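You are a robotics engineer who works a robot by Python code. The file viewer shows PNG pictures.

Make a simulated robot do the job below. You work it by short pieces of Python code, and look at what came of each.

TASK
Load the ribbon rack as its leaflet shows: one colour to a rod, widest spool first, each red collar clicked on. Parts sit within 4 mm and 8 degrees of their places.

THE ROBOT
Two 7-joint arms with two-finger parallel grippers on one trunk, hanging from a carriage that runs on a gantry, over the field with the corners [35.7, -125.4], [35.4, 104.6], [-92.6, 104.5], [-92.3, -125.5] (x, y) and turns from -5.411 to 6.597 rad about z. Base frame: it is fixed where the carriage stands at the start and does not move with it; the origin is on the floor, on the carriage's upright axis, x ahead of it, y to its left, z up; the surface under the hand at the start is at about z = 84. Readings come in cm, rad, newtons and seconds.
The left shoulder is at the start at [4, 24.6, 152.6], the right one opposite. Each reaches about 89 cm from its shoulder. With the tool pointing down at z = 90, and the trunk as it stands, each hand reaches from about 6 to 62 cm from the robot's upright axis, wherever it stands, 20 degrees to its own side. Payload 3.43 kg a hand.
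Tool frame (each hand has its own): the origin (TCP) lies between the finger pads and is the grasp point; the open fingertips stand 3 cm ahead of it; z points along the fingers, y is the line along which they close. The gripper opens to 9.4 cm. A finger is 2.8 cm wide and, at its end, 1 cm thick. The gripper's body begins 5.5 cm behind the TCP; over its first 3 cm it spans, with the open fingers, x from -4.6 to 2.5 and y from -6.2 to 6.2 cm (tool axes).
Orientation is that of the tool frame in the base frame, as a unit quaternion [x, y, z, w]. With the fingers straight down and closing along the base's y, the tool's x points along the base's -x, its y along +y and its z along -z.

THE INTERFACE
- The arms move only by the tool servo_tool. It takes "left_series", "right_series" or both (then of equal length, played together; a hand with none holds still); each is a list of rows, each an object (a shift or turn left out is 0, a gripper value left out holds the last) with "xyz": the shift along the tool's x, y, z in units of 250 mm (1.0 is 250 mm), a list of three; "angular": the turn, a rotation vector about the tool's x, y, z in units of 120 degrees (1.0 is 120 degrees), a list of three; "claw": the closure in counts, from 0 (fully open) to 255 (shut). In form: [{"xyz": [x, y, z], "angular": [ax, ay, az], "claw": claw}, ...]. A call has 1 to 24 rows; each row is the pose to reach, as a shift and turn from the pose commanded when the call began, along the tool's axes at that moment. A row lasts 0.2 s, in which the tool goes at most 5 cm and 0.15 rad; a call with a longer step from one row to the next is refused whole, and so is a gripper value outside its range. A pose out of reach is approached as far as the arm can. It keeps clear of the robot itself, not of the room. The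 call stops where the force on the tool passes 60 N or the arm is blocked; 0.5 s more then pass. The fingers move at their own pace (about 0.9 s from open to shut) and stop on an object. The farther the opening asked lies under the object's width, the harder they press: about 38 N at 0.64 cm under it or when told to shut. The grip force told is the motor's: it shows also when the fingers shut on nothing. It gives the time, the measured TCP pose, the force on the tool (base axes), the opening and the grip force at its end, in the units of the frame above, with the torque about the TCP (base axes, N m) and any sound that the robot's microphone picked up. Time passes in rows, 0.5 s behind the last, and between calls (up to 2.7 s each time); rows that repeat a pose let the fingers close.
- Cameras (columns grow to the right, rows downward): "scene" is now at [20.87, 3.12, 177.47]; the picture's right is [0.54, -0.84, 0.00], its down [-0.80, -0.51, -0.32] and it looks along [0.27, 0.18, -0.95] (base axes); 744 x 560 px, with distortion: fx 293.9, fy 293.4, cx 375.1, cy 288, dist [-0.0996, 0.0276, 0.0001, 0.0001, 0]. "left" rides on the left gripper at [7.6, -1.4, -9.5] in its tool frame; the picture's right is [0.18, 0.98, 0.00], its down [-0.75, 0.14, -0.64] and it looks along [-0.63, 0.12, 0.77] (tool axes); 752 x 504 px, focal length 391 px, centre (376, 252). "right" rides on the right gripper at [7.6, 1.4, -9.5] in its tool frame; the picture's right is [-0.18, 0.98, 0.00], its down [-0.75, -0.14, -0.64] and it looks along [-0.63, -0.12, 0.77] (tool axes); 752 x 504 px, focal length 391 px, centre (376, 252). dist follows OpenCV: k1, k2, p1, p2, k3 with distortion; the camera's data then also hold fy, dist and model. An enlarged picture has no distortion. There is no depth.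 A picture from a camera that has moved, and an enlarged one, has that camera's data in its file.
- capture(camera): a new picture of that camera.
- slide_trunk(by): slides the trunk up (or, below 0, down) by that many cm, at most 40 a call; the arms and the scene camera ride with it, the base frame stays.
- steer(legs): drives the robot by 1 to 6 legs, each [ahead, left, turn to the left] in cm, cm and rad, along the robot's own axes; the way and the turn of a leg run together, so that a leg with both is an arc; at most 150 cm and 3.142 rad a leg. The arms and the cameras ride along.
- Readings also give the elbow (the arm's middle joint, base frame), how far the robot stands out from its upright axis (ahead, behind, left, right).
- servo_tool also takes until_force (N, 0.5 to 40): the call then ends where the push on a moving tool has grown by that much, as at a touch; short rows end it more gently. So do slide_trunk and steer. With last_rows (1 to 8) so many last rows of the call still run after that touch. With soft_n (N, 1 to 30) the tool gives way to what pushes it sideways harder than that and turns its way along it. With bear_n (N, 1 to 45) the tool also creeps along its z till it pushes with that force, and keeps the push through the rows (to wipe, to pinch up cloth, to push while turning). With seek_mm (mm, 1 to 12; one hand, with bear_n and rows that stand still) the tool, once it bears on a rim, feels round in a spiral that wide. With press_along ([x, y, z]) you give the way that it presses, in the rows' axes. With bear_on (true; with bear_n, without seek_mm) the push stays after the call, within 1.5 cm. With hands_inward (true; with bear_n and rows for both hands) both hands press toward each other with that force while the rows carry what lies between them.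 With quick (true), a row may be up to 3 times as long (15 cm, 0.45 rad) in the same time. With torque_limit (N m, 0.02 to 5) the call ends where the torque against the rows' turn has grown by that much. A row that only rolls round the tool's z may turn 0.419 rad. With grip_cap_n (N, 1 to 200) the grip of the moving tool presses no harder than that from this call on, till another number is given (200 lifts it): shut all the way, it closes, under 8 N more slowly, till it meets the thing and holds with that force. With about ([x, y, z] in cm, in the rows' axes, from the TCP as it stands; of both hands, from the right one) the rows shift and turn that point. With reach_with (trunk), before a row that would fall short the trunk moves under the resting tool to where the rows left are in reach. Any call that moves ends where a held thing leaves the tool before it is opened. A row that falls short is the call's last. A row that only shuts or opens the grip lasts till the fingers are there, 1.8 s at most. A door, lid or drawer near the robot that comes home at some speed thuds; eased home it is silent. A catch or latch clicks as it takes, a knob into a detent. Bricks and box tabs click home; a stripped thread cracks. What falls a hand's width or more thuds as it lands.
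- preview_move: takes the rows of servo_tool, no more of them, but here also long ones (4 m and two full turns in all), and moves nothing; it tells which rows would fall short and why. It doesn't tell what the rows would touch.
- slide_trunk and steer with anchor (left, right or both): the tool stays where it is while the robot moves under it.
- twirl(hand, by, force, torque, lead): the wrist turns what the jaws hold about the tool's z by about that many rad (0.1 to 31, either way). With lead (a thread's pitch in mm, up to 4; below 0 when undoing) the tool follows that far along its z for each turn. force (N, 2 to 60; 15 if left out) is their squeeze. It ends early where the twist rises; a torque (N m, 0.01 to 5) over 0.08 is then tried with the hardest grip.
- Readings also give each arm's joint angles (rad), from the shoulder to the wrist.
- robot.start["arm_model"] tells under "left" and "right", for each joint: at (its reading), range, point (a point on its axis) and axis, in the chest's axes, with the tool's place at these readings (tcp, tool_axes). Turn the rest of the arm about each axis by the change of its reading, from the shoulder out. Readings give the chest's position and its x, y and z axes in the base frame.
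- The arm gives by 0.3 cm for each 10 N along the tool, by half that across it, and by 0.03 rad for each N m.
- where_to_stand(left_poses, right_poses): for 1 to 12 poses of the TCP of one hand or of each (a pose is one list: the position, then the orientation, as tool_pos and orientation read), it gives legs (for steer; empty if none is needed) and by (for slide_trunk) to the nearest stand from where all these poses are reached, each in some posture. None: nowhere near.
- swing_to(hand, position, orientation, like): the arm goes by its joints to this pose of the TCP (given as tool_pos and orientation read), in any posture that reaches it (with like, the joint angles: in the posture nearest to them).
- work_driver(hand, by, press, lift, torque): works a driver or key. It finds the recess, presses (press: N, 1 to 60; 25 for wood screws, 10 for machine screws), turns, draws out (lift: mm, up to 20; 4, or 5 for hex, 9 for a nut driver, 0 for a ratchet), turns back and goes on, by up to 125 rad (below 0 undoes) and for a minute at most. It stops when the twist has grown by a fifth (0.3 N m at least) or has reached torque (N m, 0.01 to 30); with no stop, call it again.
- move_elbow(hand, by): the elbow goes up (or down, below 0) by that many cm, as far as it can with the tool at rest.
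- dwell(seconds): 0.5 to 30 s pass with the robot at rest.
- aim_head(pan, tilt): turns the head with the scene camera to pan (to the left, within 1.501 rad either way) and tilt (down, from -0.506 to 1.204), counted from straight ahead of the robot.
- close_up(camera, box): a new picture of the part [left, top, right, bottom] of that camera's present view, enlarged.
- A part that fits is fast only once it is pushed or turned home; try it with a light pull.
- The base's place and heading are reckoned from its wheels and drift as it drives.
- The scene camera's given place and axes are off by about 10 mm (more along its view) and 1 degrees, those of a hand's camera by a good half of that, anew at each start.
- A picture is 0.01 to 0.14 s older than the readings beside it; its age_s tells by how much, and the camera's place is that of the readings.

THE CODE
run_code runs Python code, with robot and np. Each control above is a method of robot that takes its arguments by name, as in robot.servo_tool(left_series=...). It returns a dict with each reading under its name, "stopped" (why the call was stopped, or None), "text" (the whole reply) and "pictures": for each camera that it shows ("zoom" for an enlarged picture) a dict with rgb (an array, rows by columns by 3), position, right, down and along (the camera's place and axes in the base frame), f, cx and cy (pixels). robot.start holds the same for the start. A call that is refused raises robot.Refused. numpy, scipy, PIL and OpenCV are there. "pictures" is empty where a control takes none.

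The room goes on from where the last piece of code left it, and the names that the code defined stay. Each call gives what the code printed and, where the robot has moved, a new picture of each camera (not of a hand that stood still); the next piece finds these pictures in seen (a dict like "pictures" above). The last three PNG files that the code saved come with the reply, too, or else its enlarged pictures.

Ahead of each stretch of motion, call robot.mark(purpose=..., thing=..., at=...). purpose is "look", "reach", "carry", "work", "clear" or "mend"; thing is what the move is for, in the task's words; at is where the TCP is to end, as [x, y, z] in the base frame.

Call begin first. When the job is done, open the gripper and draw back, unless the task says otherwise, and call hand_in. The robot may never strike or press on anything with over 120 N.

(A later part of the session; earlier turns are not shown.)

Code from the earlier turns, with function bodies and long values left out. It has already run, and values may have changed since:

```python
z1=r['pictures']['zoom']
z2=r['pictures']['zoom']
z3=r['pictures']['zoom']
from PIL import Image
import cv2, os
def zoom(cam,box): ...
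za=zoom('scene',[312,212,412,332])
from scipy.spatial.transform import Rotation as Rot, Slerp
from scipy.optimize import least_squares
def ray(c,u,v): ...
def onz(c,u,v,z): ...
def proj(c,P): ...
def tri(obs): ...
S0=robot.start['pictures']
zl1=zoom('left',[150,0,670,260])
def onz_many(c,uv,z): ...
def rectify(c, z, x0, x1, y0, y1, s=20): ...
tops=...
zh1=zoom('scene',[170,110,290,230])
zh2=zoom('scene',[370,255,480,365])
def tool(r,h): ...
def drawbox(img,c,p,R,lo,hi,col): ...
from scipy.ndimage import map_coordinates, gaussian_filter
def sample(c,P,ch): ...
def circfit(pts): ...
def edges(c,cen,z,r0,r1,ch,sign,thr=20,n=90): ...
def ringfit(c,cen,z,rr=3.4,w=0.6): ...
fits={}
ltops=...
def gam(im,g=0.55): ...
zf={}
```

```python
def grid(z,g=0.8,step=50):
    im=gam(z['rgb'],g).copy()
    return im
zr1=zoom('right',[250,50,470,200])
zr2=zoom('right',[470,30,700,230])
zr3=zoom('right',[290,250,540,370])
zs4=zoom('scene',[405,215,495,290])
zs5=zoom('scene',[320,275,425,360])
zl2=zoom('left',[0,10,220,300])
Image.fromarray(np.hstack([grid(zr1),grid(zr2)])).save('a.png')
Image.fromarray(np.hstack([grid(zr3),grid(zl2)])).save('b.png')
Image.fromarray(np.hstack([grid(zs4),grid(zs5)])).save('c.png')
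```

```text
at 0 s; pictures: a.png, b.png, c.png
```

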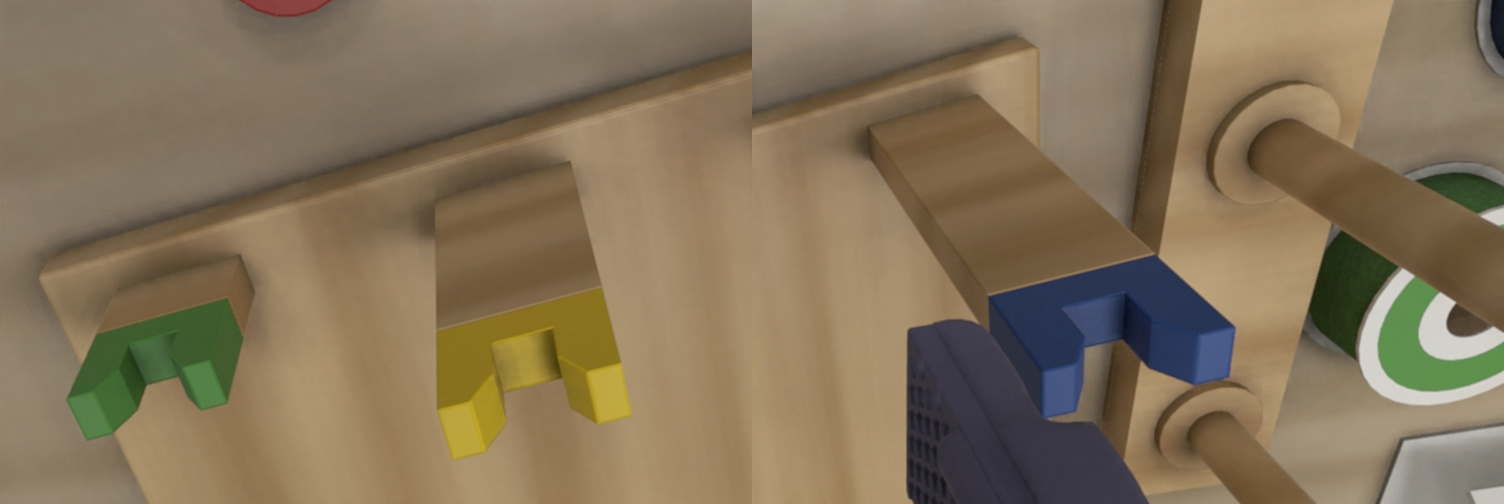

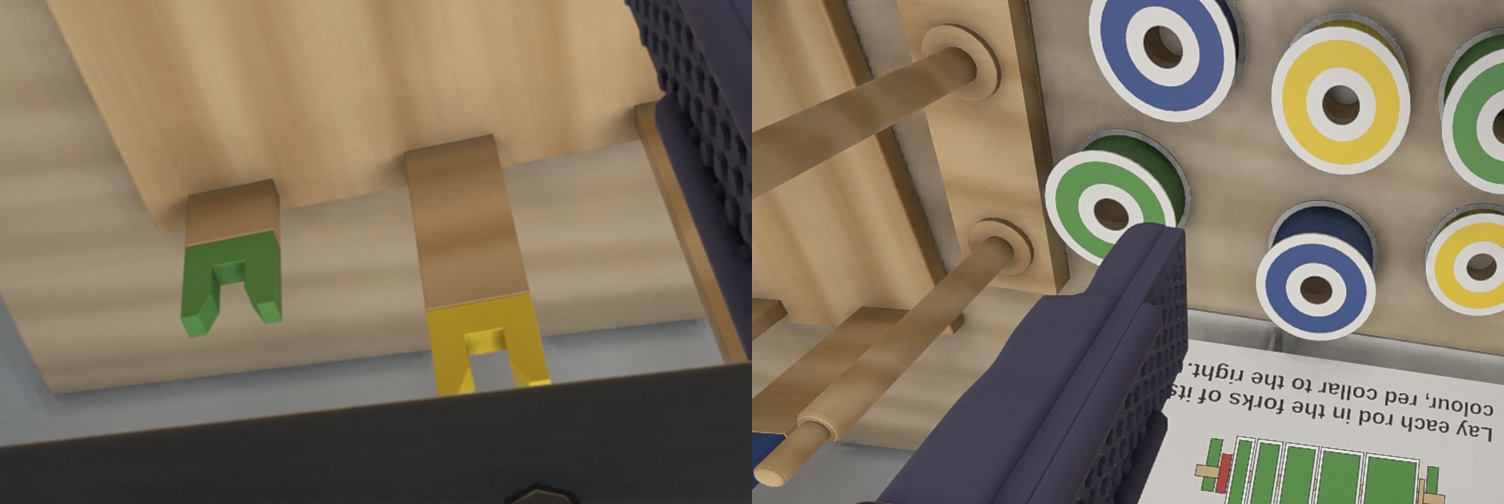

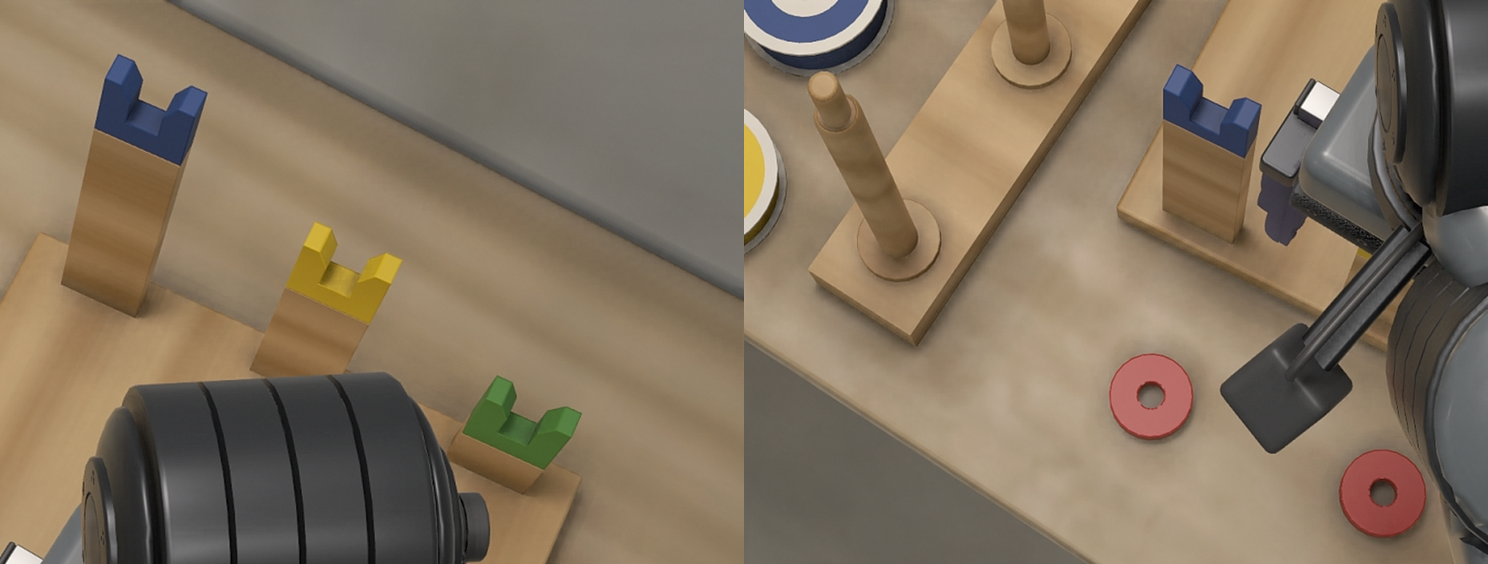

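```python
def camR(c): return np.c_[c['right'],c['down'],c['along']]
def orth(M):
    U,_,V=np.linalg.svd(M); return U@V
CAL={k:np.zeros(6) for k in('scene','left','right')}
def corr(c,name,cal=None):
    x=(CAL[name] if cal is None else cal)
    R=orth(camR(c)); R2=R@Rot.from_rotvec(x[3:]).as_matrix()
    d=dict(c); d['position']=np.array(c['position'])+R@x[:3]
    d['right'],d['down'],d['along']=R2.T
    return d
OBS=[]  # (camname, cam, point name, u, v, sigma px)
def ob(name,c,pt,u,v,s=1.2): OBS.append((name,{k:v_ for k,v_ in c.items() if k!='rgb'},pt,u,v,s))
RING=[] # (camname, cam, spool, pixel pts)
for n,d in fits.items():
    for cn,(zz,f) in d.items():
        if n=='Y_d' and cn=='scene': 
            continue
        e=f[2][::6]; uv=proj(zz,np.c_[e,np.full(len(e),87)])
        RING.append((cn,{k:v_ for k,v_ in zz.items() if k!='rgb'},n,uv))
for pt,s,r in [('bn_c+',(zs5,419,119),(zr2,404,255)),('bn_c-',(zs5,502,157),(zr2,237,295)),('bn_b+',(zs5,419,208),(zr2,225,95)),('bn_b-',(zs5,490,243),(zr2,118,127)),
 ('gf_c+',(zs4,463,429),(zr3,276,229)),('gf_c-',(zs4,545,469),(zr3,186,247)),('gf_b+',(zs4,449,455),(zr3,273,180)),('gf_b-',(zs4,528,493),(zr3,189,195)),
 ('yf_c+',(zs4,287,286),(zr3,528,293)),('yf_c-',(zs4,370,324),(zr3,427,309)),('yf_b+',(zs4,250,368),(zr3,494,135)),
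 ('gf_t+',(zs4,502,385),(zr3,271,313)),('gf_t-',(zs4,568,415),(zr3,194,326)),('bn_t+',(zs5,436,76),(zr2,462,352)),('bn_t-',(zs5,503,108),(zr2,307,390)),
 ('f2',(zs5,287,48),(zr2,525,144)),('f3',(za,449,207),(zr2,459,425)),('c2',(zs5,639,492),(S0['right'],332,28)),('tab',(z3,721,194),(zr3,52,392))]:
    ob('scene',s[0],pt,s[1],s[2],1.5); ob('right',r[0],pt,r[1],r[2],2)
ob('left',zl2,'f2',206,63,1.5);ob('left',zl2,'f3',247,247,1.5);ob('left',zl2,'tip3',16,475,1.5);ob('scene',za,'tip3',449,35,1.5)
ob('right',zr2,'G_e',723,318,4)
FING=[]
for h,L in (('left',[(0,1,-1,456,90),(0,-1,-1,464,386),(1,1,1,378,74),(1,-1,1,257,322)]),('right',[(0,1,-1,379,80),(0,-1,-1,487,309),(1,1,1,282,86),(1,-1,1,281,360)])):
    p,R=tool(robot.start,h)
    for i,sx,sy,u,v in L: FING.append((h,{k:v_ for k,v_ in zf[h,i].items() if k!='rgb'},p,R,sx,sy,4.71,u,v))
PT={}
for n in tops: PT[n]=np.r_[fits[n]['scene'][1][0][:2],87.]
for pt in set(o[2] for o in OBS):
    if pt not in PT: PT[pt]=tri([(o[1],o[3],o[4]) for o in OBS if o[2]==pt])[0]
GL=dict(rr=3.35,w=1.4,hw=0.0,tz=3.0)
LEVEL=[['bn_b+','bn_b-','gf_b+','gf_b-','yf_b+'],['f2','f3'],['Y_a','G_c','B_e'],['B_b','Y_c','G_e']]
def BA(extra=None,verbose=True):
    names=list(PT); cams=list(CAL)
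    x0=np.r_[np.concatenate([CAL[k] for k in cams]),[GL[k] for k in('rr','w','hw','tz')],np.concatenate([PT[n] for n in names])]
    nc=6*len(cams)
    def un(x): return {k:x[6*i:6*i+6] for i,k in enumerate(cams)},x[nc:nc+4],{n:x[nc+4+3*i:nc+7+3*i] for i,n in enumerate(names)}
    def res(x,parts=False):
        C,(rr,w,hw,tz),P=un(x); a=[];b=[];f=[];pr=[]
        for cn,c,pt,u,v,s in OBS: a.append((proj(corr(c,cn,C[cn]),P[pt])[0]-[u,v])/s)
        for cn,c,n,uv in RING:
            q=onz_many(corr(c,cn,C[cn]),uv,P[n][2]); b.append((np.linalg.norm(q[:,:2]-P[n][:2],axis=1)-rr)/0.04)
        for h,c,p,R,sx,sy,hy,u,v in FING: f.append((proj(corr(c,h,C[h]),p+R.apply([sx*w,sy*(hy+hw),tz]))[0]-[u,v])/4)
        for k in cams: pr.append(C[k]/(np.r_[[.7]*3,[.012]*3] if k=='scene' else np.r_[[.4]*3,[.007]*3]))
        pr.append([(w-1.4)/.05,hw/.05,(tz-3)/.05])
        for L in LEVEL:
            z=np.array([P[n][2] for n in L]); pr.append((z-z.mean())/0.05)
        if extra: pr.append(extra(P))
        out=[np.concatenate(t) for t in(a,b,f,pr)]
        return out if parts else np.concatenate(out)
    s=least_squares(res,x0,loss='soft_l1',f_scale=2,x_scale=np.r_[np.tile([1,1,1,.02,.02,.02],len(cams)),np.ones(len(x0)-nc)])
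    C,g,P=un(s.x); CAL.update(C); PT.update(P); GL.update(zip(('rr','w','hw','tz'),g))
    if verbose:
        print('rms',[round(float(np.sqrt((t**2).mean())),2) for t in res(s.x,True)],{k:round(float(v),3) for k,v in GL.items()})
        for k in cams: print(k,CAL[k][:3],np.degrees(CAL[k][3:]))
import time;t=time.time();BA();print(time.time()-t)
for n in sorted(PT): print(n,PT[n])
```

```text
rms [0.53, 0.15, 0.46, 0.74] {'rr': 3.366, 'w': 1.376, 'hw': 0.014, 'tz': 2.986}
scene [-1.03  0.3   1.37] [ 0.47 -0.6   0.45]
left [-0.46 -0.44  0.6 ] [-0.04 -0.09  0.34]
right [ 0.15 -0.53 -0.49] [0.5  0.03 0.02]
50.70039391517639
B_a [32.31 58.61 86.47]
B_b [43.47 78.16 88.39]
B_c [42.26 68.5  85.91]
B_d [42.28 38.63 87.41]
B_e [54.76 48.62 89.61]
G_a [32.1  83.39 87.43]
G_b [32.3  48.54 85.99]
G_c [42.25 58.54 89.61]
G_d [54.51 71.66 86.61]
G_e [52.36 35.22 88.4 ]
Y_a [31.94 68.37 89.61]
Y_b [31.29 37.48 86.71]
Y_c [43.25 48.82 88.39]
Y_d [54.37 83.16 87.36]
Y_e [52.96 59.88 85.91]
bn_b+ [42.09 17.43 85.99]
bn_b- [42.45 13.71 85.99]
bn_c+ [42.05 17.47 99.83]
bn_c- [42.52 13.76 99.55]
bn_t+ [ 42.9   17.39 103.13]
bn_t- [ 43.36  14.34 102.89]
c2 [36.03  1.74 86.08]
f2 [45.19 27.13 87.26]
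f3 [56.57 27.16 87.25]
gf_b+ [65.67  0.39 85.99]
gf_b- [65.9  -3.38 85.99]
gf_c+ [65.59  0.53 88.95]
gf_c- [65.66 -3.26 89.22]
gf_t+ [66.31  0.19 92.68]
gf_t- [66.47 -2.78 92.77]
tab [ 81.06 -14.32  84.05]
tip3 [ 56.7   27.14 109.07]
yf_b+ [64.71  9.93 86.  ]
yf_c+ [64.51  9.83 94.67]
yf_c- [64.85  6.15 94.57]
at 0 s; pictures: none, as the robot has not moved
```

```python
from scipy.ndimage import gaussian_filter1d
def radial(c,cen,z,rs,ang=None):
    th=np.linspace(0,2*np.pi,120,endpoint=False) if ang is None else ang
    P=np.stack([cen[0]+np.outer(np.cos(th),rs),cen[1]+np.outer(np.sin(th),rs),np.full((len(th),len(rs)),z)],-1)
    v,ok=sample(c,P,c['rgb'].astype(float).min(2)); return np.median(v,0)
rs=np.arange(0.5,4.6,0.01)
for n in('Y_c','B_e','G_c'):
    for cn in('scene','left'):
        c=corr(fits[n][cn][0],cn); v=radial(c,PT[n],PT[n][2],rs); g=np.abs(gaussian_filter1d(v,3,order=1))
        from scipy.signal import find_peaks
        print(n,cn,rs[find_peaks(g,height=1.5)[0]])
cs=corr(za,'scene')
for z in(109.07,):
    print([onz(cs,u,v,z) for u,v in((216,356),(336,188),(449,35))])
print([onz(cs,u,v,87.25) for u,v in((267,467),(361,333),(449,207))])
# leaflet
c1=corr(z1,'scene');cl=corr(zl1,'left');c2=corr(z2,'scene')
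print('leaf br',onz(c1,502,543,86.5),onz(c1,502,543,88),'bl',onz(c1,172,361,88))
print('text',tri([(c1,484,511),(cl,141,322)]),tri([(c1,304,392),(cl,397,376)]))
print('base',onz(c1,507,563,84.2),onz(c1,189,386,84.2))
for zz_ in (112,116,120,124): print(zz_,onz(c1,586,229,zz_),onz(c1,173,32,zz_))
sc=corr(zoom('scene',[140,100,330,290]),'scene')
im=rectify(sc,85,22,80,60,125,s=14)
Image.fromarray(im).save('a.png')
im=rectify(corr(z3,'scene'),86,24,74,-16,36,s=17)
Image.fromarray(im).save('b.png')
```

```text
Y_c scene [1.09 1.99 3.37 3.97]
Y_c left [1.08 1.99 3.37 3.97]
B_e scene [1.08 2.   3.36 3.97]
B_e left [1.08 2.   3.36 3.97]
G_c scene [1.08 1.99 3.37 3.98]
G_c left [1.08 1.99 3.37 3.97]
[array([ 33.97,  27.13, 109.07]), array([ 45.37,  27.25, 109.07]), array([ 56.77,  27.18, 109.07])]
[array([33.76, 27.14, 87.25]), array([45.14, 27.1 , 87.25]), array([56.54, 27.08, 87.25])]
leaf br [62.06 38.44 86.5 ] [61.36 37.87 88.  ] bl [61.14 79.85 88.  ]
text (array([61.88, 40.06, 91.11]), [0.05, 0.05]) (array([63.36, 62.7 , 91.84]), [0.09, 0.09])
base [61.46 37.6  84.2 ] [61.28 79.36 84.2 ]
112 [ 78.11  38.96 112.  ] [ 78.01  82.28 112.  ]
116 [ 74.51  36.78 116.  ] [ 74.41  77.4  116.  ]
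120 [ 70.91  34.6  120.  ] [ 70.82  72.52 120.  ]
124 [ 67.31  32.42 124.  ] [ 67.23  67.63 124.  ]
at 0 s; pictures: a.png, b.png
```

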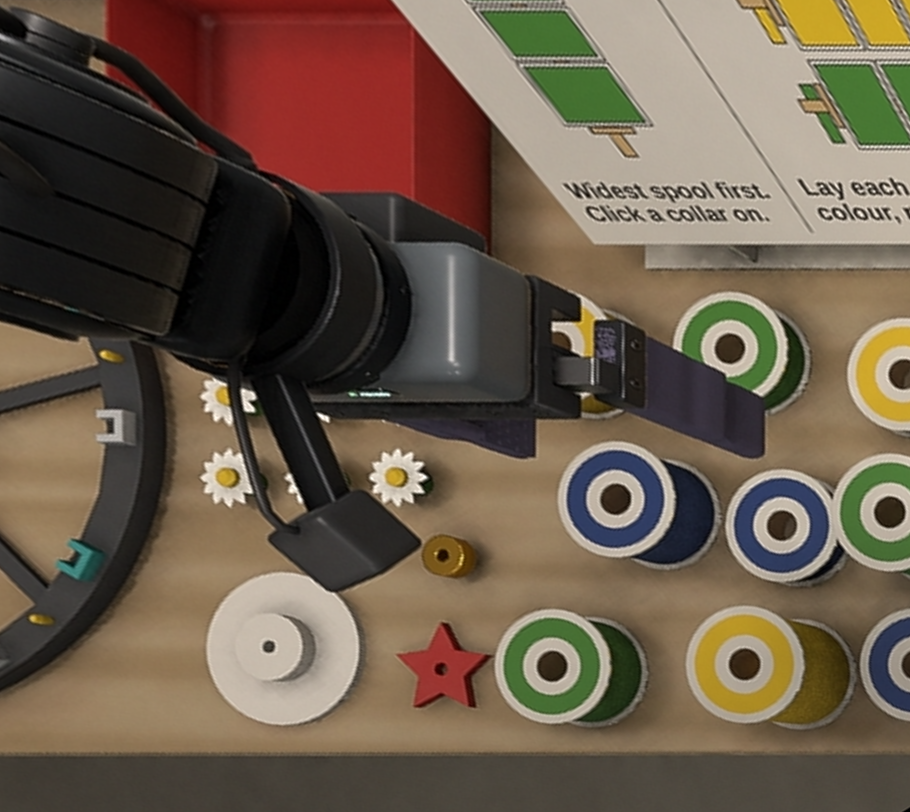

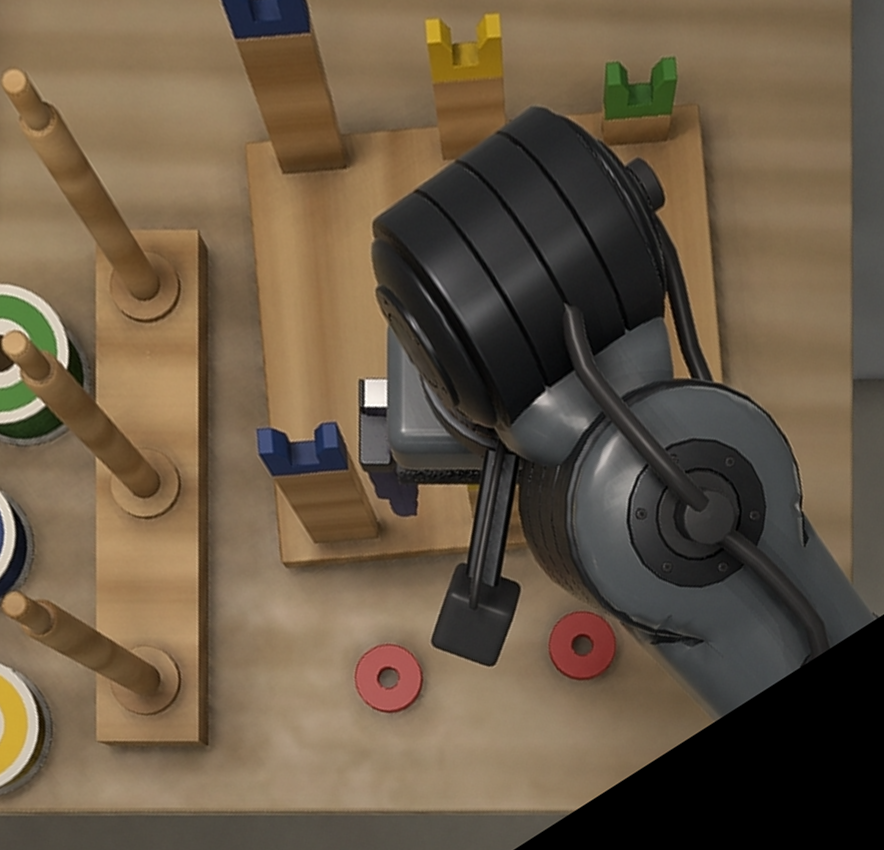

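```python
AM=robot.start['arm_model']
def FK(h,q,full=False):
    m=AM[h]; R=np.eye(3); t=np.zeros(3); pts=[];ax=[]
    for i in range(7):
        a=np.array(m['axis'][i]);a=a/np.linalg.norm(a);p=np.array(m['point'][i])
        pts.append(R@p+t);ax.append(R@a)
        d=q[i]-m['at'][i];K=np.array([[0,-a[2],a[1]],[a[2],0,-a[0]],[-a[1],a[0],0]])
        Ri=np.eye(3)+np.sin(d)*K+(1-np.cos(d))*K@K
        t=t+R@(p-Ri@p);R=R@Ri
    P=R@np.array(m['tcp'])+t; T=R@orth(np.array(m['tool_axes']).T)
    return (P,T,np.array(pts),np.array(ax)) if full else (P,T)
def IK(h,p,Rm,q0,chest,it=60,cen=0.0):
    lo,hi=np.array(AM[h]['range']).T; q=np.array(q0,float); p=np.array(p)-chest; mid=(lo+hi)/2
    for k in range(it):
        P,T,pts,ax=FK(h,q,True)
        e=np.r_[(p-P)/30,Rot.from_matrix(Rm@T.T).as_rotvec()]
        J=np.vstack([np.cross(ax,P-pts).T/30,ax.T])
        W=np.ones(7)
        for _ in range(3):
            Jw=J*W; Jp=Jw.T@np.linalg.inv(Jw@Jw.T+1e-4*np.eye(6))
            s=(q-mid)/((hi-lo)/2)
            dq=W*(Jp@e+(np.eye(7)-Jp@Jw)@(-cen*s**5))
            bad=((q+dq>hi-.02)&(dq>0))|((q+dq<lo+.02)&(dq<0))
            if not (bad&(W>0)).any(): break
            W[bad]=0
        m=np.abs(dq).max()
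        if m>.3: dq*=.3/m
        q=np.clip(q+dq,lo+.02,hi-.02)
        if np.linalg.norm(e)<1e-3 and (cen==0 or m<2e-3): break
    return q,np.linalg.norm(e)
def ori(yaw,tilt):
    # yaw: heading of the fingers' lean (deg, 0 = +x), tilt from straight down, camera on the low/back side
    return Rot.from_euler('z',yaw,degrees=True)*Rot.from_euler('y',-tilt,degrees=True)*Rot.from_quat([0,1,0,0])
print(ori(0,45).as_matrix())
def boxpts(lo,hi,d=0.5):
    g=[np.linspace(a,b,max(2,int(np.ceil((b-a)/d))+1)) for a,b in zip(lo,hi)]
    P=np.stack(np.meshgrid(*g,indexing='ij'),-1).reshape(-1,3)
    on=((np.abs(P-lo)<1e-6)|(np.abs(P-hi)<1e-6)).any(1); return P[on]
def hand_pts(h='left',w=9.42):
    s=-1 if h=='left' else 1; y=w/2; parts={}
    f=np.vstack([boxpts([-1.4,y,0.3],[1.4,y+1,3],.4),boxpts([-1.5,y,-5.5],[1.5,y+1.6,0.3])])
    parts['finger']=np.vstack([f,f*[1,-1,1]])
    parts['body']=np.vstack([boxpts([-4.6,-6.2,-8.5],[2.5,6.2,-5.5],.7),boxpts([-4.8,-4.3,-13],[3.2,4.3,-8.5],1)])
    al=np.array([-.63,-.12*s,.77]);rt=np.array([-.18*s,.98,0]);dn=np.cross(al,rt)
    b=boxpts([-1.9,-1.9,-2.6],[1.9,1.9,0.2],.6)
    cam=np.array([7.6,1.4*s,-9.5])+b@np.array([rt,dn,al])
    parts['cam']=np.vstack([cam,boxpts([2.5,-1+.7*s,-13.5],[8,1+.7*s,-11],.8)])
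    th=np.linspace(0,2*np.pi,20,endpoint=False)
    parts['wrist']=np.vstack([np.c_[r*np.cos(th),r*np.sin(th),np.full(20,z)] for z,r in((-14,4),(-16,5.5),(-19,6.2),(-22,5.5))])
    return parts
HP=hand_pts()
TAB=84.15
def cyl_d(P,c,r,z0,z1):
    dr=np.linalg.norm(P[:,:2]-c[:2],axis=1)-r; dz=np.maximum(P[:,2]-z1,z0-P[:,2])
    return np.where((dr>0)&(dz>0),np.hypot(dr,dz),np.maximum(dr,dz))
def box_d(P,lo,hi):
    d=np.maximum(np.array(lo)-P,P-np.array(hi)); return np.linalg.norm(np.maximum(d,0),axis=1)+np.minimum(d.max(1),0)
RODS=[np.array([33.85,27.13]),np.array([45.25,27.15]),np.array([56.65,27.15])]
OFF=np.zeros(3)
def obstacles(P,left,stack=(87.25,)*3,skiprod=None):
    d={}
    for n in left: d[n]=cyl_d(P,PT[n],4.0,80,PT[n][2]).min()
    P=P-OFF
    for i,r in enumerate(RODS):
        if stack[i] is None: continue
        d['rod%d'%i]=cyl_d(P,r,.9,80,109.1).min()
        if stack[i]>88 and i!=skiprod: d['stack%d'%i]=cyl_d(P,r,4,80,stack[i]).min()
    d['stand']=box_d(P,[30.3,24,80],[60.3,30.3,87]).min()
    Q=P-[61.2,59,88]; n=np.array([-.86,0,.51]);t=np.array([.51,0,.86])
    d['leaf']=box_d(np.c_[Q@n,Q[:,1],Q@t],[-10,-21.5,-1],[0,21.5,31]).min()
    d['tray']=box_d(P,[57.5,88,80],[80,115,89.5]).min()
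    d['bits']=box_d(P,[28,89.5,80],[57,110,87]).min()
    d['fork']=min(box_d(P,[42,13.5,80],[44.2,18,103.2]).min(),box_d(P,[63.3,15.6,80],[65.5,20,103.2]).min())
    return d
def clear(p,R,left,stack=(87.25,)*3,hp=HP,skiprod=None):
    out=[]
    for k,Q in hp.items():
        d=obstacles(p+R.apply(Q),left,stack,skiprod); n=min(d,key=d.get); out.append((round(float(d[n]),1),k,n))
    return sorted(out)
ORDER={'B':['B_e','B_b','B_d','B_a','B_c'],'G':['G_c','G_e','G_a','G_d','G_b'],'Y':['Y_a','Y_c','Y_d','Y_b','Y_e']}
WID=[5.45,4.25,3.25,2.45,1.77]
def tcp_for(gp,R,g): return np.array(gp)-R.apply([0,0,g])
for lvl,(tilt,g,below) in enumerate([(45,1.3,1.0),(45,1.3,.9),(45,1.3,.6),(0,1.5,0),(0,1.7,0)]):
    for col in 'BGY':
        n=ORDER[col][lvl]; left=[ORDER[c][l] for c in 'BGY' for l in range(lvl,5) if ORDER[c][l]!=n]
        row=[]
        for yaw in range(-120,46,15):
            R=ori(yaw,tilt); p=tcp_for(PT[n]-[0,0,below],R,g); c=clear(p,R,left)[0]
            row.append('%d:%.1f%s'%(yaw,c[0],c[1][0]))
        print(n,PT[n],' '.join(row))
```

```text
[[-0.71  0.    0.71]
 [ 0.    1.    0.  ]
 [-0.71  0.   -0.71]]
B_e [54.76 48.62 89.61] -120:-0.7c -105:0.0f -90:0.2f -75:0.2f -60:-0.4c -45:-0.8c -30:-0.8c -15:0.3c 0:0.3c 15:0.3c 30:1.3c 45:0.9f
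G_c [42.25 58.54 89.61] -120:1.2f -105:0.5f -90:0.2f -75:-0.0c -60:-0.7c -45:-0.9c -30:-0.8c -15:-0.2f 0:0.0f 15:-0.1f 30:-0.1f 45:0.3f
Y_a [31.94 68.37 89.61] -120:1.0c -105:1.3c -90:0.8f -75:1.0f -60:1.8f -45:2.1f -30:1.2f -15:0.4f 0:0.1f 15:0.4f 30:1.2f 45:2.0f
B_b [43.47 78.16 88.39] -120:0.6c -105:0.6c -90:0.6c -75:0.6c -60:0.6c -45:0.3c -30:0.2c -15:-0.0f 0:0.0f 15:0.5f 30:1.3f 45:1.8f
G_e [52.36 35.22 88.4 ] -120:0.3f -105:0.4f -90:0.1f -75:-0.4c -60:-0.7c -45:-0.6c -30:-0.6f -15:-0.8f 0:-0.8f 15:-0.7f 30:-0.8b 45:-0.6b
Y_c [43.25 48.82 88.39] -120:1.6f -105:1.2f -90:1.2f -75:1.2f -60:1.3c -45:0.8f -30:0.1f -15:0.4f 0:-0.0f 15:-0.3f 30:0.3f 45:0.9c
B_d [42.28 38.63 87.41] -120:1.4f -105:0.9f -90:1.3f -75:0.6f -60:0.5f -45:1.0c -30:1.0c -15:0.4c 0:0.2c 15:0.2c 30:-0.7w 45:-0.8c
G_a [32.1  83.39 87.43] -120:-0.0c -105:-0.0c -90:-0.0c -75:-0.0c -60:0.7f -45:0.2f -30:-0.2f -15:-0.4f 0:-0.2f 15:0.0f 30:0.1f 45:0.5f
Y_d [54.37 83.16 87.36] -120:-2.6c -105:-1.0c -90:-0.1c -75:-0.7f -60:-0.8f -45:-0.4f -30:-0.3f -15:-0.3f 0:0.0f 15:0.3f 30:0.3f 45:0.8f
B_a [32.31 58.61 86.47] -120:3.3f -105:4.6f -90:5.4f -75:4.4f -60:3.3f -45:1.9f -30:0.7f -15:0.2f 0:0.4f 15:0.2f 30:0.7f 45:1.9f
G_d [54.51 71.66 86.61] -120:0.3f -105:0.1f -90:0.2f -75:0.1f -60:0.3f -45:0.9f -30:1.9f -15:2.1f 0:2.1f 15:2.1f 30:1.9f 45:0.9f
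Y_b [31.29 37.48 86.71] -120:2.4b -105:3.7b -90:3.6w -75:3.6w -60:3.6w -45:2.4f -30:1.5f -15:1.1f 0:1.3f 15:1.1f 30:1.3f 45:1.9f
B_c [42.26 68.5  85.91] -120:3.6f -105:3.7f -90:4.6f -75:5.9f -60:7.4f -45:8.7f -30:8.4f -15:7.2f 0:5.7f 15:4.4f 30:3.6f 45:3.6f
G_b [32.3  48.54 85.99] -120:12.8b -105:13.6c -90:13.5f -75:13.2f -60:12.5f -45:11.9f -30:12.0f -15:11.8f 0:11.9f 15:11.8f 30:12.0f 45:12.0c
Y_e [52.96 59.88 85.91] -120:1.5f -105:1.3f -90:1.4f -75:1.3f -60:1.5f -45:2.2f -30:3.3f -15:4.5b 0:5.7b 15:4.4f 30:3.3f 45:2.2f
at 0 s; pictures: none, as the robot has not moved
```

```python
import itertools
GR=[(45,1.3,.6),(45,1.3,.6),(45,1.3,.5),(0,1.5,0),(0,1.7,0)]
YAWS=list(range(-130,51,5))
allsp=[n for c in 'BGY' for n in ORDER[c]]
DT={}
for lvl,(tilt,g,below) in enumerate(GR):
    for col in 'BGY':
        n=ORDER[col][lvl]
        for yaw in YAWS:
            R=ori(yaw,tilt); p=tcp_for(PT[n]-[0,0,below],R,g)
            P=p+R.apply(np.vstack(list(HP.values())))
            P=np.vstack([P,P+[0,0,5]])
            DT[n,yaw]=obstacles(P,[m for m in allsp if m!=n])
def best_for(n,left,assign,state):
    out=[]
    for yaw in YAWS:
        d=DT[n,yaw]; c=min(v for k,v in d.items() if k in left or k not in allsp)
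        out.append((c,yaw))
    return out
from functools import lru_cache
def solve(pref):
    @lru_cache(None)
    def f(st):
        if st==(5,5,5): return 0,()
        best=None
        for i,col in enumerate('BGY'):
            if st[i]==5: continue
            n=ORDER[col][st[i]]
            left=[ORDER[c][l] for j,c in enumerate('BGY') for l in range(st[j],5) if ORDER[c][l]!=n]
            o=best_for(n,left,None,st)
            cost,c,yaw=min((max(0,1.5-c)**2*10+abs(yaw-pref)/60,c,yaw) for c,yaw in o)
            s2=list(st);s2[i]+=1; r=f(tuple(s2))
            cand=(cost+r[0]+0.01*st[i]*(15-sum(st)),((n,yaw,round(float(c),1)),)+r[1])
            if best is None or cand[0]<best[0]: best=cand
        return best
    return f((0,0,0))
print(solve(-65))
for n in ('B_e','G_c','Y_a'):
    print(n,[(y,round(float(c),1)) for c,y in best_for(n,[m for m in allsp if m!=n],None,None)])
```

```text
(np.float64(12.885691265248845), (('Y_a', -65, 1.7), ('G_c', -65, 1.4), ('Y_c', -65, 1.4), ('B_e', -35, 1.6), ('B_b', 30, 1.6), ('Y_d', 50, 0.9), ('Y_b', -50, 1.6), ('B_d', -20, 2.0), ('G_e', -75, 1.5), ('G_a', -65, 1.1), ('B_a', -65, 3.7), ('G_d', -35, 1.5), ('B_c', -65, 6.9), ('G_b', -65, 13.1), ('Y_e', -60, 1.5)))
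B_e [(-130, -2.5), (-125, -1.5), (-120, -0.5), (-115, 0.3), (-110, 0.3), (-105, 0.2), (-100, 0.3), (-95, 0.2), (-90, 0.2), (-85, 0.2), (-80, 0.2), (-75, 0.3), (-70, 0.4), (-65, 0.0), (-60, -0.1), (-55, -0.2), (-50, -0.4), (-45, -0.5), (-40, -0.5), (-35, -0.5), (-30, -0.5), (-25, -0.3), (-20, 0.8), (-15, 0.7), (-10, 0.7), (-5, 0.7), (0, 0.7), (5, 0.7), (10, 0.7), (15, 0.7), (20, 1.0), (25, 1.8), (30, 1.7), (35, 1.6), (40, 1.3), (45, 1.1), (50, 1.0)]
G_c [(-130, 0.9), (-125, 1.3), (-120, 1.4), (-115, 1.1), (-110, 0.9), (-105, 0.6), (-100, 0.5), (-95, 0.4), (-90, 0.4), (-85, 0.5), (-80, 0.6), (-75, 0.0), (-70, -0.1), (-65, -0.2), (-60, -0.3), (-55, -0.5), (-50, -0.5), (-45, -0.5), (-40, -0.5), (-35, -0.5), (-30, -0.5), (-25, 0.2), (-20, 0.1), (-15, -0.1), (-10, -0.2), (-5, -0.1), (0, 0.0), (5, 0.1), (10, 0.0), (15, -0.0), (20, -0.0), (25, 0.1), (30, 0.1), (35, 0.3), (40, 0.3), (45, 0.6), (50, 1.0)]
Y_a [(-130, 0.8), (-125, 0.8), (-120, 1.2), (-115, 2.0), (-110, 1.8), (-105, 1.5), (-100, 1.3), (-95, 1.2), (-90, 1.1), (-85, 1.1), (-80, 1.2), (-75, 1.3), (-70, 1.5), (-65, 1.7), (-60, 2.0), (-55, 2.3), (-50, 2.6), (-45, 2.4), (-40, 2.1), (-35, 1.7), (-30, 1.4), (-25, 1.2), (-20, 0.9), (-15, 0.6), (-10, 0.4), (-5, 0.4), (0, 0.4), (5, 0.4), (10, 0.4), (15, 0.6), (20, 0.9), (25, 1.2), (30, 1.5), (35, 1.8), (40, 2.1), (45, 2.4), (50, 2.6)]
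at 0 s; pictures: none, as the robot has not moved
```

```python
SEQ=[('Y_a', -60), ('G_c', -65), ('Y_c', -65), ('B_e', -35), ('B_b', 30), ('Y_d', 50), ('Y_b', -50), ('B_d', -20), ('G_e', -75), ('G_a', -65), ('B_a', -65), ('G_d', -35), ('B_c', -65), ('G_b', -65), ('Y_e', -60)]
RODOF={'G':0,'Y':1,'B':2}
CUM=np.cumsum(WID)
poses=[];left=list(allsp);stack=[87.25]*3
for n,yaw in SEQ:
    lvl=ORDER[n[0]].index(n); tilt,g,below=GR[lvl]; left.remove(n); ri=RODOF[n[0]]
    R=ori(yaw,tilt); gp=PT[n]-[0,0,below]
    poses.append((n+' pick',tcp_for(gp,R,g),R))
    top=87.25+CUM[lvl]
    row=[]
    for py in (-90,-75,-60,-45,-30,0):
        R=ori(py,tilt); row.append((py,)+clear(tcp_for(np.r_[RODS[ri],top-below],R,g),R,left,stack,skiprod=ri)[0 if lvl<0 else 0]+clear(tcp_for(np.r_[RODS[ri],top-below],R,g),R,left,stack,skiprod=ri)[1])
    print(n,row[0:5:2])
    R=ori(-65,tilt)
    poses.append((n+' over',tcp_for(np.r_[RODS[ri],111+WID[lvl]-below],R,g),R))
    poses.append((n+' seat',tcp_for(np.r_[RODS[ri],top-below],R,g),R))
    stack[ri]=top
lo,hi=np.array(AM['left']['range']).T
for chest in ([0,30,135],[5,30,135],[5,35,135],[5,35,145],[10,35,140],[0,35,128],[8,40,135]):
    q=np.array(AM['left']['at']);worst=[]
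    for nm,p,R in poses:
        q,e=IK('left',p,R.as_matrix(),q,np.array(chest,float),it=80,cen=0.1)
        worst.append((round(float(np.minimum(q-lo,hi-q).min()),2),int(np.minimum(q-lo,hi-q).argmin())+1,round(float(e),3),nm))
    print(chest,sorted(worst)[:4],'fail',[w[3] for w in worst if w[2]>.01])
```

```text
Y_a [(-90, 0.7, 'body', 'rod1', 2.9, 'finger', 'stand'), (-60, 0.7, 'body', 'rod1', 2.3, 'finger', 'G_e'), (-30, 0.3, 'body', 'rod0', 0.4, 'wrist', 'rod0')]
G_c [(-90, 0.7, 'body', 'rod0', 1.1, 'finger', 'stack1'), (-60, 0.7, 'body', 'rod0', 1.4, 'finger', 'stack1'), (-30, 0.7, 'body', 'rod0', 3.0, 'finger', 'stand')]
Y_c [(-90, 0.7, 'body', 'rod1', 2.2, 'finger', 'stack0'), (-60, 0.7, 'body', 'rod1', 2.7, 'finger', 'rod0'), (-30, 0.3, 'body', 'rod0', 0.8, 'wrist', 'rod0')]
B_e [(-90, 0.7, 'body', 'rod2', 1.1, 'finger', 'stack1'), (-60, -0.4, 'finger', 'stack1', -0.3, 'body', 'stack1'), (-30, -1.1, 'body', 'stack1', -0.4, 'cam', 'stack1')]
B_b [(-90, 0.7, 'body', 'rod2', 1.1, 'finger', 'stack1'), (-60, 0.6, 'finger', 'stack1', 0.7, 'body', 'rod2'), (-30, -0.0, 'cam', 'stack1', 0.3, 'body', 'rod1')]
Y_d [(-90, 0.7, 'body', 'rod1', 1.8, 'finger', 'stack2'), (-60, 0.7, 'body', 'rod1', 2.6, 'finger', 'stack2'), (-30, 0.3, 'body', 'rod0', 1.8, 'wrist', 'rod0')]
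Y_b [(-90, 0.6, 'body', 'rod1', 3.8, 'finger', 'rod1'), (-60, 0.6, 'body', 'rod1', 3.8, 'finger', 'rod1'), (-30, 0.6, 'body', 'rod1', 3.0, 'finger', 'fork')]
B_d [(-90, 0.7, 'body', 'rod2', 1.1, 'finger', 'stack1'), (-60, -0.2, 'finger', 'stack1', 0.1, 'body', 'stack1'), (-30, -0.4, 'cam', 'stack1', 0.1, 'body', 'stack1')]
G_e [(-90, 0.7, 'body', 'rod0', 1.1, 'finger', 'stack1'), (-60, 0.7, 'body', 'rod0', 1.4, 'finger', 'stack1'), (-30, 0.7, 'body', 'rod0', 3.7, 'finger', 'stack1')]
G_a [(-90, 0.7, 'body', 'rod0', 1.1, 'finger', 'stack1'), (-60, 0.7, 'body', 'rod0', 1.4, 'finger', 'stack1'), (-30, 0.7, 'body', 'rod0', 3.7, 'finger', 'stack1')]
B_a [(-90, 0.6, 'body', 'rod2', 1.6, 'finger', 'stack1'), (-60, 0.6, 'body', 'rod2', 1.9, 'finger', 'stack1'), (-30, 0.6, 'body', 'rod2', 3.6, 'cam', 'rod1')]
G_d [(-90, 0.6, 'body', 'rod0', 1.6, 'finger', 'stack1'), (-60, 0.6, 'body', 'rod0', 1.9, 'finger', 'stack1'), (-30, 0.6, 'body', 'rod0', 3.8, 'finger', 'rod0')]
B_c [(-90, 1.8, 'finger', 'stack1', 2.5, 'body', 'rod2'), (-60, 2.0, 'finger', 'stack1', 2.5, 'body', 'rod2'), (-30, 2.5, 'body', 'rod2', 3.8, 'finger', 'rod2')]
G_b [(-90, 1.8, 'finger', 'stack1', 2.5, 'body', 'rod0'), (-60, 2.0, 'finger', 'stack1', 2.5, 'body', 'rod0'), (-30, 2.5, 'body', 'rod0', 3.8, 'finger', 'rod0')]
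Y_e [(-90, 1.7, 'finger', 'stack0', 2.5, 'body', 'rod1'), (-60, 2.0, 'finger', 'stack0', 2.5, 'body', 'rod1'), (-30, 2.5, 'body', 'rod1', 3.5, 'finger', 'fork')]
[0, 30, 135] [(0.02, 2, 0.685, 'G_b over'), (0.19, 5, 0.0, 'B_c seat'), (0.19, 5, 0.632, 'G_b pick'), (0.25, 4, 0.0, 'G_a seat')] fail ['G_c over', 'Y_c over', 'Y_d over', 'Y_d seat', 'Y_b pick', 'Y_b over', 'Y_b seat', 'G_e over', 'G_a pick', 'G_a over', 'B_a over', 'B_a seat', 'B_c over', 'G_b pick', 'G_b over']
[5, 30, 135] [(0.02, 5, 1.029, 'Y_a pick'), (0.22, 4, 0.0, 'Y_a over'), (0.23, 5, 0.0, 'G_b pick'), (0.28, 5, 0.0, 'Y_e over')] fail ['Y_a pick', 'G_c over', 'Y_c over', 'B_b pick', 'Y_d over', 'Y_d seat', 'Y_b pick', 'Y_b over', 'Y_b seat', 'B_d over', 'G_e over', 'G_e seat', 'G_a pick', 'G_a over', 'G_a seat', 'B_a pick', 'B_a over', 'B_a seat', 'G_d pick', 'G_d over', 'G_d seat', 'B_c over', 'B_c seat']
[5, 35, 135] [(0.02, 5, 1.041, 'Y_a pick'), (0.23, 4, 0.0, 'G_a seat'), (0.23, 4, 0.812, 'B_d over'), (0.23, 5, 0.0, 'G_b pick')] fail ['Y_a pick', 'G_c over', 'Y_c over', 'B_b pick', 'Y_d over', 'Y_d seat', 'Y_b pick', 'Y_b over', 'Y_b seat', 'B_d over', 'G_e over', 'G_a pick', 'G_a over', 'B_a pick', 'B_a over', 'B_a seat', 'G_d pick', 'G_d over', 'G_d seat', 'B_c over', 'B_c seat']
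[5, 35, 145] [(0.02, 5, 1.208, 'Y_a pick'), (0.25, 5, 0.0, 'Y_e over'), (0.27, 5, 0.0, 'Y_b seat'), (0.27, 5, 0.0, 'Y_e seat')] fail ['Y_a pick', 'G_c over', 'Y_c over', 'B_b pick', 'Y_d pick', 'Y_b pick', 'B_d pick', 'G_e over', 'G_a over', 'G_a seat', 'B_a over', 'B_a seat', 'G_d over', 'G_d seat', 'B_c over', 'B_c seat', 'G_b over', 'G_b seat']
[10, 35, 140] [(0.02, 5, 1.22, 'Y_a pick'), (0.21, 2, 0.0, 'G_b seat'), (0.21, 4, 0.0, 'Y_a over'), (0.23, 4, 0.0, 'Y_d over')] fail ['Y_a pick', 'G_c over', 'Y_c over', 'B_b pick', 'Y_d pick', 'Y_b pick', 'B_d pick', 'G_e over', 'G_a over', 'G_a seat', 'B_a pick', 'B_a over', 'B_a seat', 'G_d pick', 'G_d over', 'G_d seat', 'B_c over', 'B_c seat']
[0, 35, 128] [(0.02, 5, 0.874, 'Y_a pick'), (0.06, 2, 0.0, 'B_a over'), (0.06, 2, 0.0, 'B_c over'), (0.1, 2, 0.0, 'B_a seat')] fail ['Y_a pick', 'G_c over', 'Y_c over', 'B_e over', 'B_b pick', 'Y_d over', 'Y_b pick', 'B_d pick', 'G_e over', 'G_a pick', 'G_b pick']
[8, 40, 135] [(0.02, 5, 1.114, 'Y_a pick'), (0.18, 4, 0.624, 'G_b over'), (0.19, 6, 0.0, 'Y_e pick'), (0.19, 6, 0.484, 'Y_e seat')] fail ['Y_a pick', 'G_c over', 'Y_c over', 'B_b over', 'Y_d pick', 'Y_b pick', 'Y_b over', 'Y_b seat', 'B_d over', 'G_e over', 'G_a over', 'G_a seat', 'B_a pick', 'B_a over', 'B_a seat', 'G_d pick', 'G_d over', 'G_d seat', 'B_c pick', 'B_c over', 'B_c seat', 'G_b over', 'G_b seat', 'Y_e over', 'Y_e seat']
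at 0 s; pictures: none, as the robot has not moved
```

```python
def IK(h,p,Rm,q0,chest,wc=0.02,w0=0.002):
    lo,hi=np.array(AM[h]['range']).T; p=np.array(p)-chest; mid=(lo+hi)/2; half=(hi-lo)/2; q0=np.clip(q0,lo+.011,hi-.011)
    def f(q):
        P,T=FK(h,q); s=(q-mid)/half
        return np.r_[(P-p)/10,Rot.from_matrix(T@Rm.T).as_rotvec()*2,wc*s**3,w0*(q-q0)]
    def J(q):
        P,T,pts,ax=FK(h,q,True); s=(q-mid)/half
        return np.vstack([np.cross(ax,P-pts).T/10,ax.T*2,np.diag(wc*3*s**2/half),w0*np.eye(7)])
    s=least_squares(f,q0,J,bounds=(lo+.01,hi-.01),max_nfev=40,xtol=1e-4,ftol=1e-4)
    return s.x,np.linalg.norm(f(s.x)[:6])
PY={'G':-70,'Y':-75,'B':-85}
poses=[]
for n,yaw in SEQ:
    lvl=ORDER[n[0]].index(n); tilt,g,below=GR[lvl]; ri=RODOF[n[0]]
    R=ori(yaw,tilt); poses.append((n+' pick',tcp_for(PT[n]-[0,0,below],R,g),R))
    R=ori(PY[n[0]],tilt)
    poses.append((n+' over',tcp_for(np.r_[RODS[ri],111+WID[lvl]-below],R,g),R))
    poses.append((n+' seat',tcp_for(np.r_[RODS[ri],87.25+CUM[lvl]-below],R,g),R))
t=time.time()
for chest in ([0,35,135],[5,30,140],[5,35,145],[10,35,140],[10,35,147],[10,35,152.5],[15,35,152.5],[15,40,152.5],[15,30,152.5],[12,42,147]):
    q=np.array(AM['left']['at']);worst=[]
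    for nm,p,R in poses:
        q,e=IK('left',p,R.as_matrix(),q,np.array(chest,float))
        worst.append((round(float(np.minimum(q-lo,hi-q).min()),2),int(np.minimum(q-lo,hi-q).argmin())+1,round(float(e),3),nm))
    print(chest,sorted(worst)[:4],'fail',[w[3] for w in worst if w[2]>.01])
print(time.time()-t)
```

```text
[0, 35, 135] [(0.08, 2, 0.001, 'B_a seat'), (0.09, 2, 0.001, 'B_a over'), (0.09, 2, 0.001, 'B_c over'), (0.09, 2, 0.001, 'B_c seat')] fail []
[5, 30, 140] [(0.01, 4, 0.012, 'G_a over'), (0.01, 4, 0.045, 'G_e over'), (0.01, 4, 0.085, 'G_c over'), (0.27, 4, 0.0, 'G_a seat')] fail ['G_c over', 'G_e over', 'G_a over']
[5, 35, 145] [(0.13, 4, 0.0, 'G_c over'), (0.15, 4, 0.0, 'G_e over'), (0.17, 2, 0.0, 'B_a seat'), (0.17, 4, 0.0, 'G_a over')] fail []
[10, 35, 140] [(0.01, 4, 0.029, 'G_a over'), (0.01, 4, 0.064, 'G_e over'), (0.01, 5, 0.106, 'G_c over'), (0.2, 2, 0.0, 'G_b seat')] fail ['G_c over', 'G_e over', 'G_a over']
[10, 35, 147] [(0.01, 6, 0.361, 'Y_b over'), (0.07, 4, 0.0, 'G_c over'), (0.09, 4, 0.001, 'G_e over'), (0.1, 6, 0.0, 'Y_b seat')] fail ['Y_b over']
[10, 35, 152.5] [(0.01, 6, 0.083, 'Y_b over'), (0.18, 4, 0.0, 'G_c over'), (0.2, 2, 0.0, 'G_b over'), (0.2, 2, 0.0, 'G_d over')] fail ['Y_b over']
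[15, 35, 152.5] [(0.01, 6, 0.13, 'Y_b over'), (0.11, 4, 0.0, 'G_c over'), (0.12, 2, 0.0, 'G_b over'), (0.12, 2, 0.0, 'G_d over')] fail ['Y_b over']
[15, 40, 152.5] [(0.01, 2, 0.001, 'G_d over'), (0.01, 6, 0.07, 'Y_b over'), (0.02, 2, 0.001, 'G_b over'), (0.06, 2, 0.001, 'G_b seat')] fail ['Y_b over']
[15, 30, 152.5] [(0.01, 6, 0.161, 'Y_b over'), (0.02, 4, 0.0, 'G_c over'), (0.05, 4, 0.0, 'G_e over'), (0.07, 4, 0.001, 'G_a over')] fail ['Y_b over']
[12, 42, 147] [(0.01, 2, 0.001, 'G_b over'), (0.01, 2, 0.001, 'G_d over'), (0.01, 6, 0.278, 'Y_b over'), (0.02, 2, 0.001, 'G_b seat')] fail ['Y_b over']
18.928305625915527
at 0 s; pictures: none, as the robot has not moved
```

```python
poses=[]
VY={'Y_b':-45,'B_a':-40,'G_d':-25,'B_c':-30,'G_b':-30,'Y_e':-25}
for n,yaw in SEQ:
    lvl=ORDER[n[0]].index(n); tilt,g,below=GR[lvl]; ri=RODOF[n[0]]
    yaw=VY.get(n,yaw)
    R=ori(yaw,tilt); poses.append((n+' pick',tcp_for(PT[n]-[0,0,below],R,g),R))
    R=ori(VY.get(n,PY[n[0]]),tilt)
    poses.append((n+' over',tcp_for(np.r_[RODS[ri],111+WID[lvl]-below],R,g),R))
    poses.append((n+' seat',tcp_for(np.r_[RODS[ri],87.25+CUM[lvl]-below],R,g),R))
for chest in itertools.product((-3,1,5),(22,27,32),(136,142)):
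    q=np.array(AM['left']['at']);worst=[];Q=[]
    for nm,p,R in poses:
        q,e=IK('left',p,R.as_matrix(),q,np.array(chest,float));Q.append(q)
        worst.append((round(float(np.minimum(q-lo,hi-q).min()),2),int(np.minimum(q-lo,hi-q).argmin())+1,nm,float(e)))
    Q=np.array(Q)
    print(chest,[w[:3] for w in sorted(worst)[:3]],'fail',[w[2] for w in worst if w[3]>.01],'j4',Q[:,3].min().round(2),'j6',np.abs(Q[:,5]).max().round(2))
```

```text
(-3, 22, 136) [(0.06, 4, 'G_c over'), (0.07, 4, 'G_e over'), (0.08, 4, 'G_a over')] fail [] j4 0.52 j6 1.11
(-3, 22, 142) [(0.1, 3, 'G_d pick'), (0.11, 7, 'G_d over'), (0.12, 4, 'G_c over')] fail [] j4 0.35 j6 1.24
(-3, 27, 136) [(0.04, 7, 'G_d over'), (0.1, 7, 'G_d seat'), (0.11, 4, 'G_c over')] fail [] j4 0.73 j6 0.97
(-3, 27, 142) [(0.06, 7, 'G_d over'), (0.15, 7, 'G_b over'), (0.16, 4, 'G_c over')] fail [] j4 0.44 j6 0.98
(-3, 32, 136) [(0.01, 7, 'G_d over'), (0.08, 2, 'B_a seat'), (0.08, 7, 'G_d seat')] fail [] j4 0.68 j6 1.08
(-3, 32, 142) [(0.03, 2, 'B_a seat'), (0.04, 7, 'G_d over'), (0.05, 2, 'B_c seat')] fail [] j4 0.57 j6 0.95
(1, 22, 136) [(0.01, 4, 'G_a over'), (0.01, 4, 'G_c over'), (0.01, 5, 'G_d over')] fail ['G_c over', 'G_e over', 'G_a over'] j4 0.88 j6 1.06
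(1, 22, 142) [(0.01, 4, 'G_c over'), (0.01, 7, 'G_d over'), (0.02, 4, 'G_e over')] fail [] j4 0.6 j6 1.17
(1, 27, 136) [(0.01, 4, 'G_a over'), (0.01, 4, 'G_e over'), (0.01, 5, 'G_c over')] fail ['G_c over', 'G_d over'] j4 1.03 j6 1.01
(1, 27, 142) [(0.01, 5, 'G_d over'), (0.02, 7, 'G_b over'), (0.05, 4, 'G_c over')] fail ['G_d over'] j4 0.79 j6 0.94
(1, 32, 136) [(0.01, 7, 'G_b over'), (0.01, 7, 'G_d over'), (0.01, 7, 'G_d seat')] fail ['G_d over'] j4 0.98 j6 1.1
(1, 32, 142) [(0.01, 5, 'G_d over'), (0.01, 7, 'G_b over'), (0.04, 7, 'G_d seat')] fail ['G_d over'] j4 0.84 j6 0.98
(5, 22, 136) [(0.01, 4, 'G_a over'), (0.01, 4, 'G_e over'), (0.01, 5, 'G_c over')] fail ['G_c over', 'G_e over', 'G_a over', 'G_d over', 'G_d seat', 'G_b over', 'G_b seat'] j4 1.04 j6 1.05
(5, 22, 142) [(0.01, 4, 'G_a over'), (0.01, 4, 'G_e over'), (0.01, 5, 'G_c over')] fail ['G_c over', 'G_e over', 'G_a over', 'G_d over', 'G_b over'] j4 0.77 j6 1.13
(5, 27, 136) [(0.01, 4, 'G_a over'), (0.01, 4, 'G_c over'), (0.01, 4, 'G_e over')] fail ['G_c over', 'G_e over', 'G_a over', 'G_d over', 'G_d seat', 'G_b over', 'G_b seat'] j4 1.24 j6 1.01
(5, 27, 142) [(0.01, 4, 'G_a over'), (0.01, 4, 'G_c over'), (0.01, 5, 'G_d seat')] fail ['G_c over', 'G_e over', 'G_a over', 'G_d over', 'G_d seat', 'G_b over'] j4 1.06 j6 0.93
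(5, 32, 136) [(0.01, 4, 'G_a over'), (0.01, 4, 'G_c over'), (0.01, 5, 'G_d seat')] fail ['G_c over', 'G_e over', 'G_a over', 'G_d over', 'G_d seat', 'G_b over', 'G_b seat'] j4 1.22 j6 1.13
(5, 32, 142) [(0.01, 7, 'G_b over'), (0.01, 7, 'G_b seat'), (0.01, 7, 'G_d over')] fail ['G_d over', 'G_d seat', 'G_b over'] j4 1.11 j6 1.01
at 0 s; pictures: none, as the robot has not moved
```

```python
robot.mark(purpose='reach',thing='widest yellow spool',at=[38.9,82.0,110.0])
r=robot.steer(legs=[[-0.5,30,0]],anchor='right')
print(r['text'])
P1=r['pictures']; r1=r
```

```text
time_s: 2.6
left_tool_pos: [38.65, 61.16, 121.16]
left_orientation: [-0.001, 1.0, -0.001, 0.0]
left_contact_force: [-0.4, -0.1, 0.2]
left_moment: [0.02, -0.04, 0.02]
left_width: 9.42
left_grasp_force: 0.0
left_joint angles: [1.326, 1.443, -1.447, 1.744, -1.459, -0.051, 1.866]
left_elbow: [10.94, 66.74, 151.27]
right_tool_pos: [38.89, 4.4, 112.72]
right_orientation: [0.0, 1.0, 0.0, 0.0]
right_contact_force: [-0.2, -0.4, -0.4]
right_moment: [-0.02, 0.01, 0.0]
right_width: 9.42
right_grasp_force: 0.0
right_joint angles: [0.106, -0.007, -0.569, 1.913, 0.12, -2.011, 0.457]
right_elbow: [9.93, -13.8, 119.15]
trunk travel left (down, up): [-67.9, 10.2]
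robot x, y, heading: [0.13, 8.74, -0.003]
stands out: [44.3, 9.4, 64.2, 31.4]
chest position: [-0.15, 9.06, 152.59]
chest axes: [[1.0, 0.0, 0.0], [0.0, 1.0, 0.0], [0.0, 0.0, 1.0]]
head pan, tilt: [0.571, 1.239]
cut short: leg 1
at 3 s; pictures: scene, right, left
```

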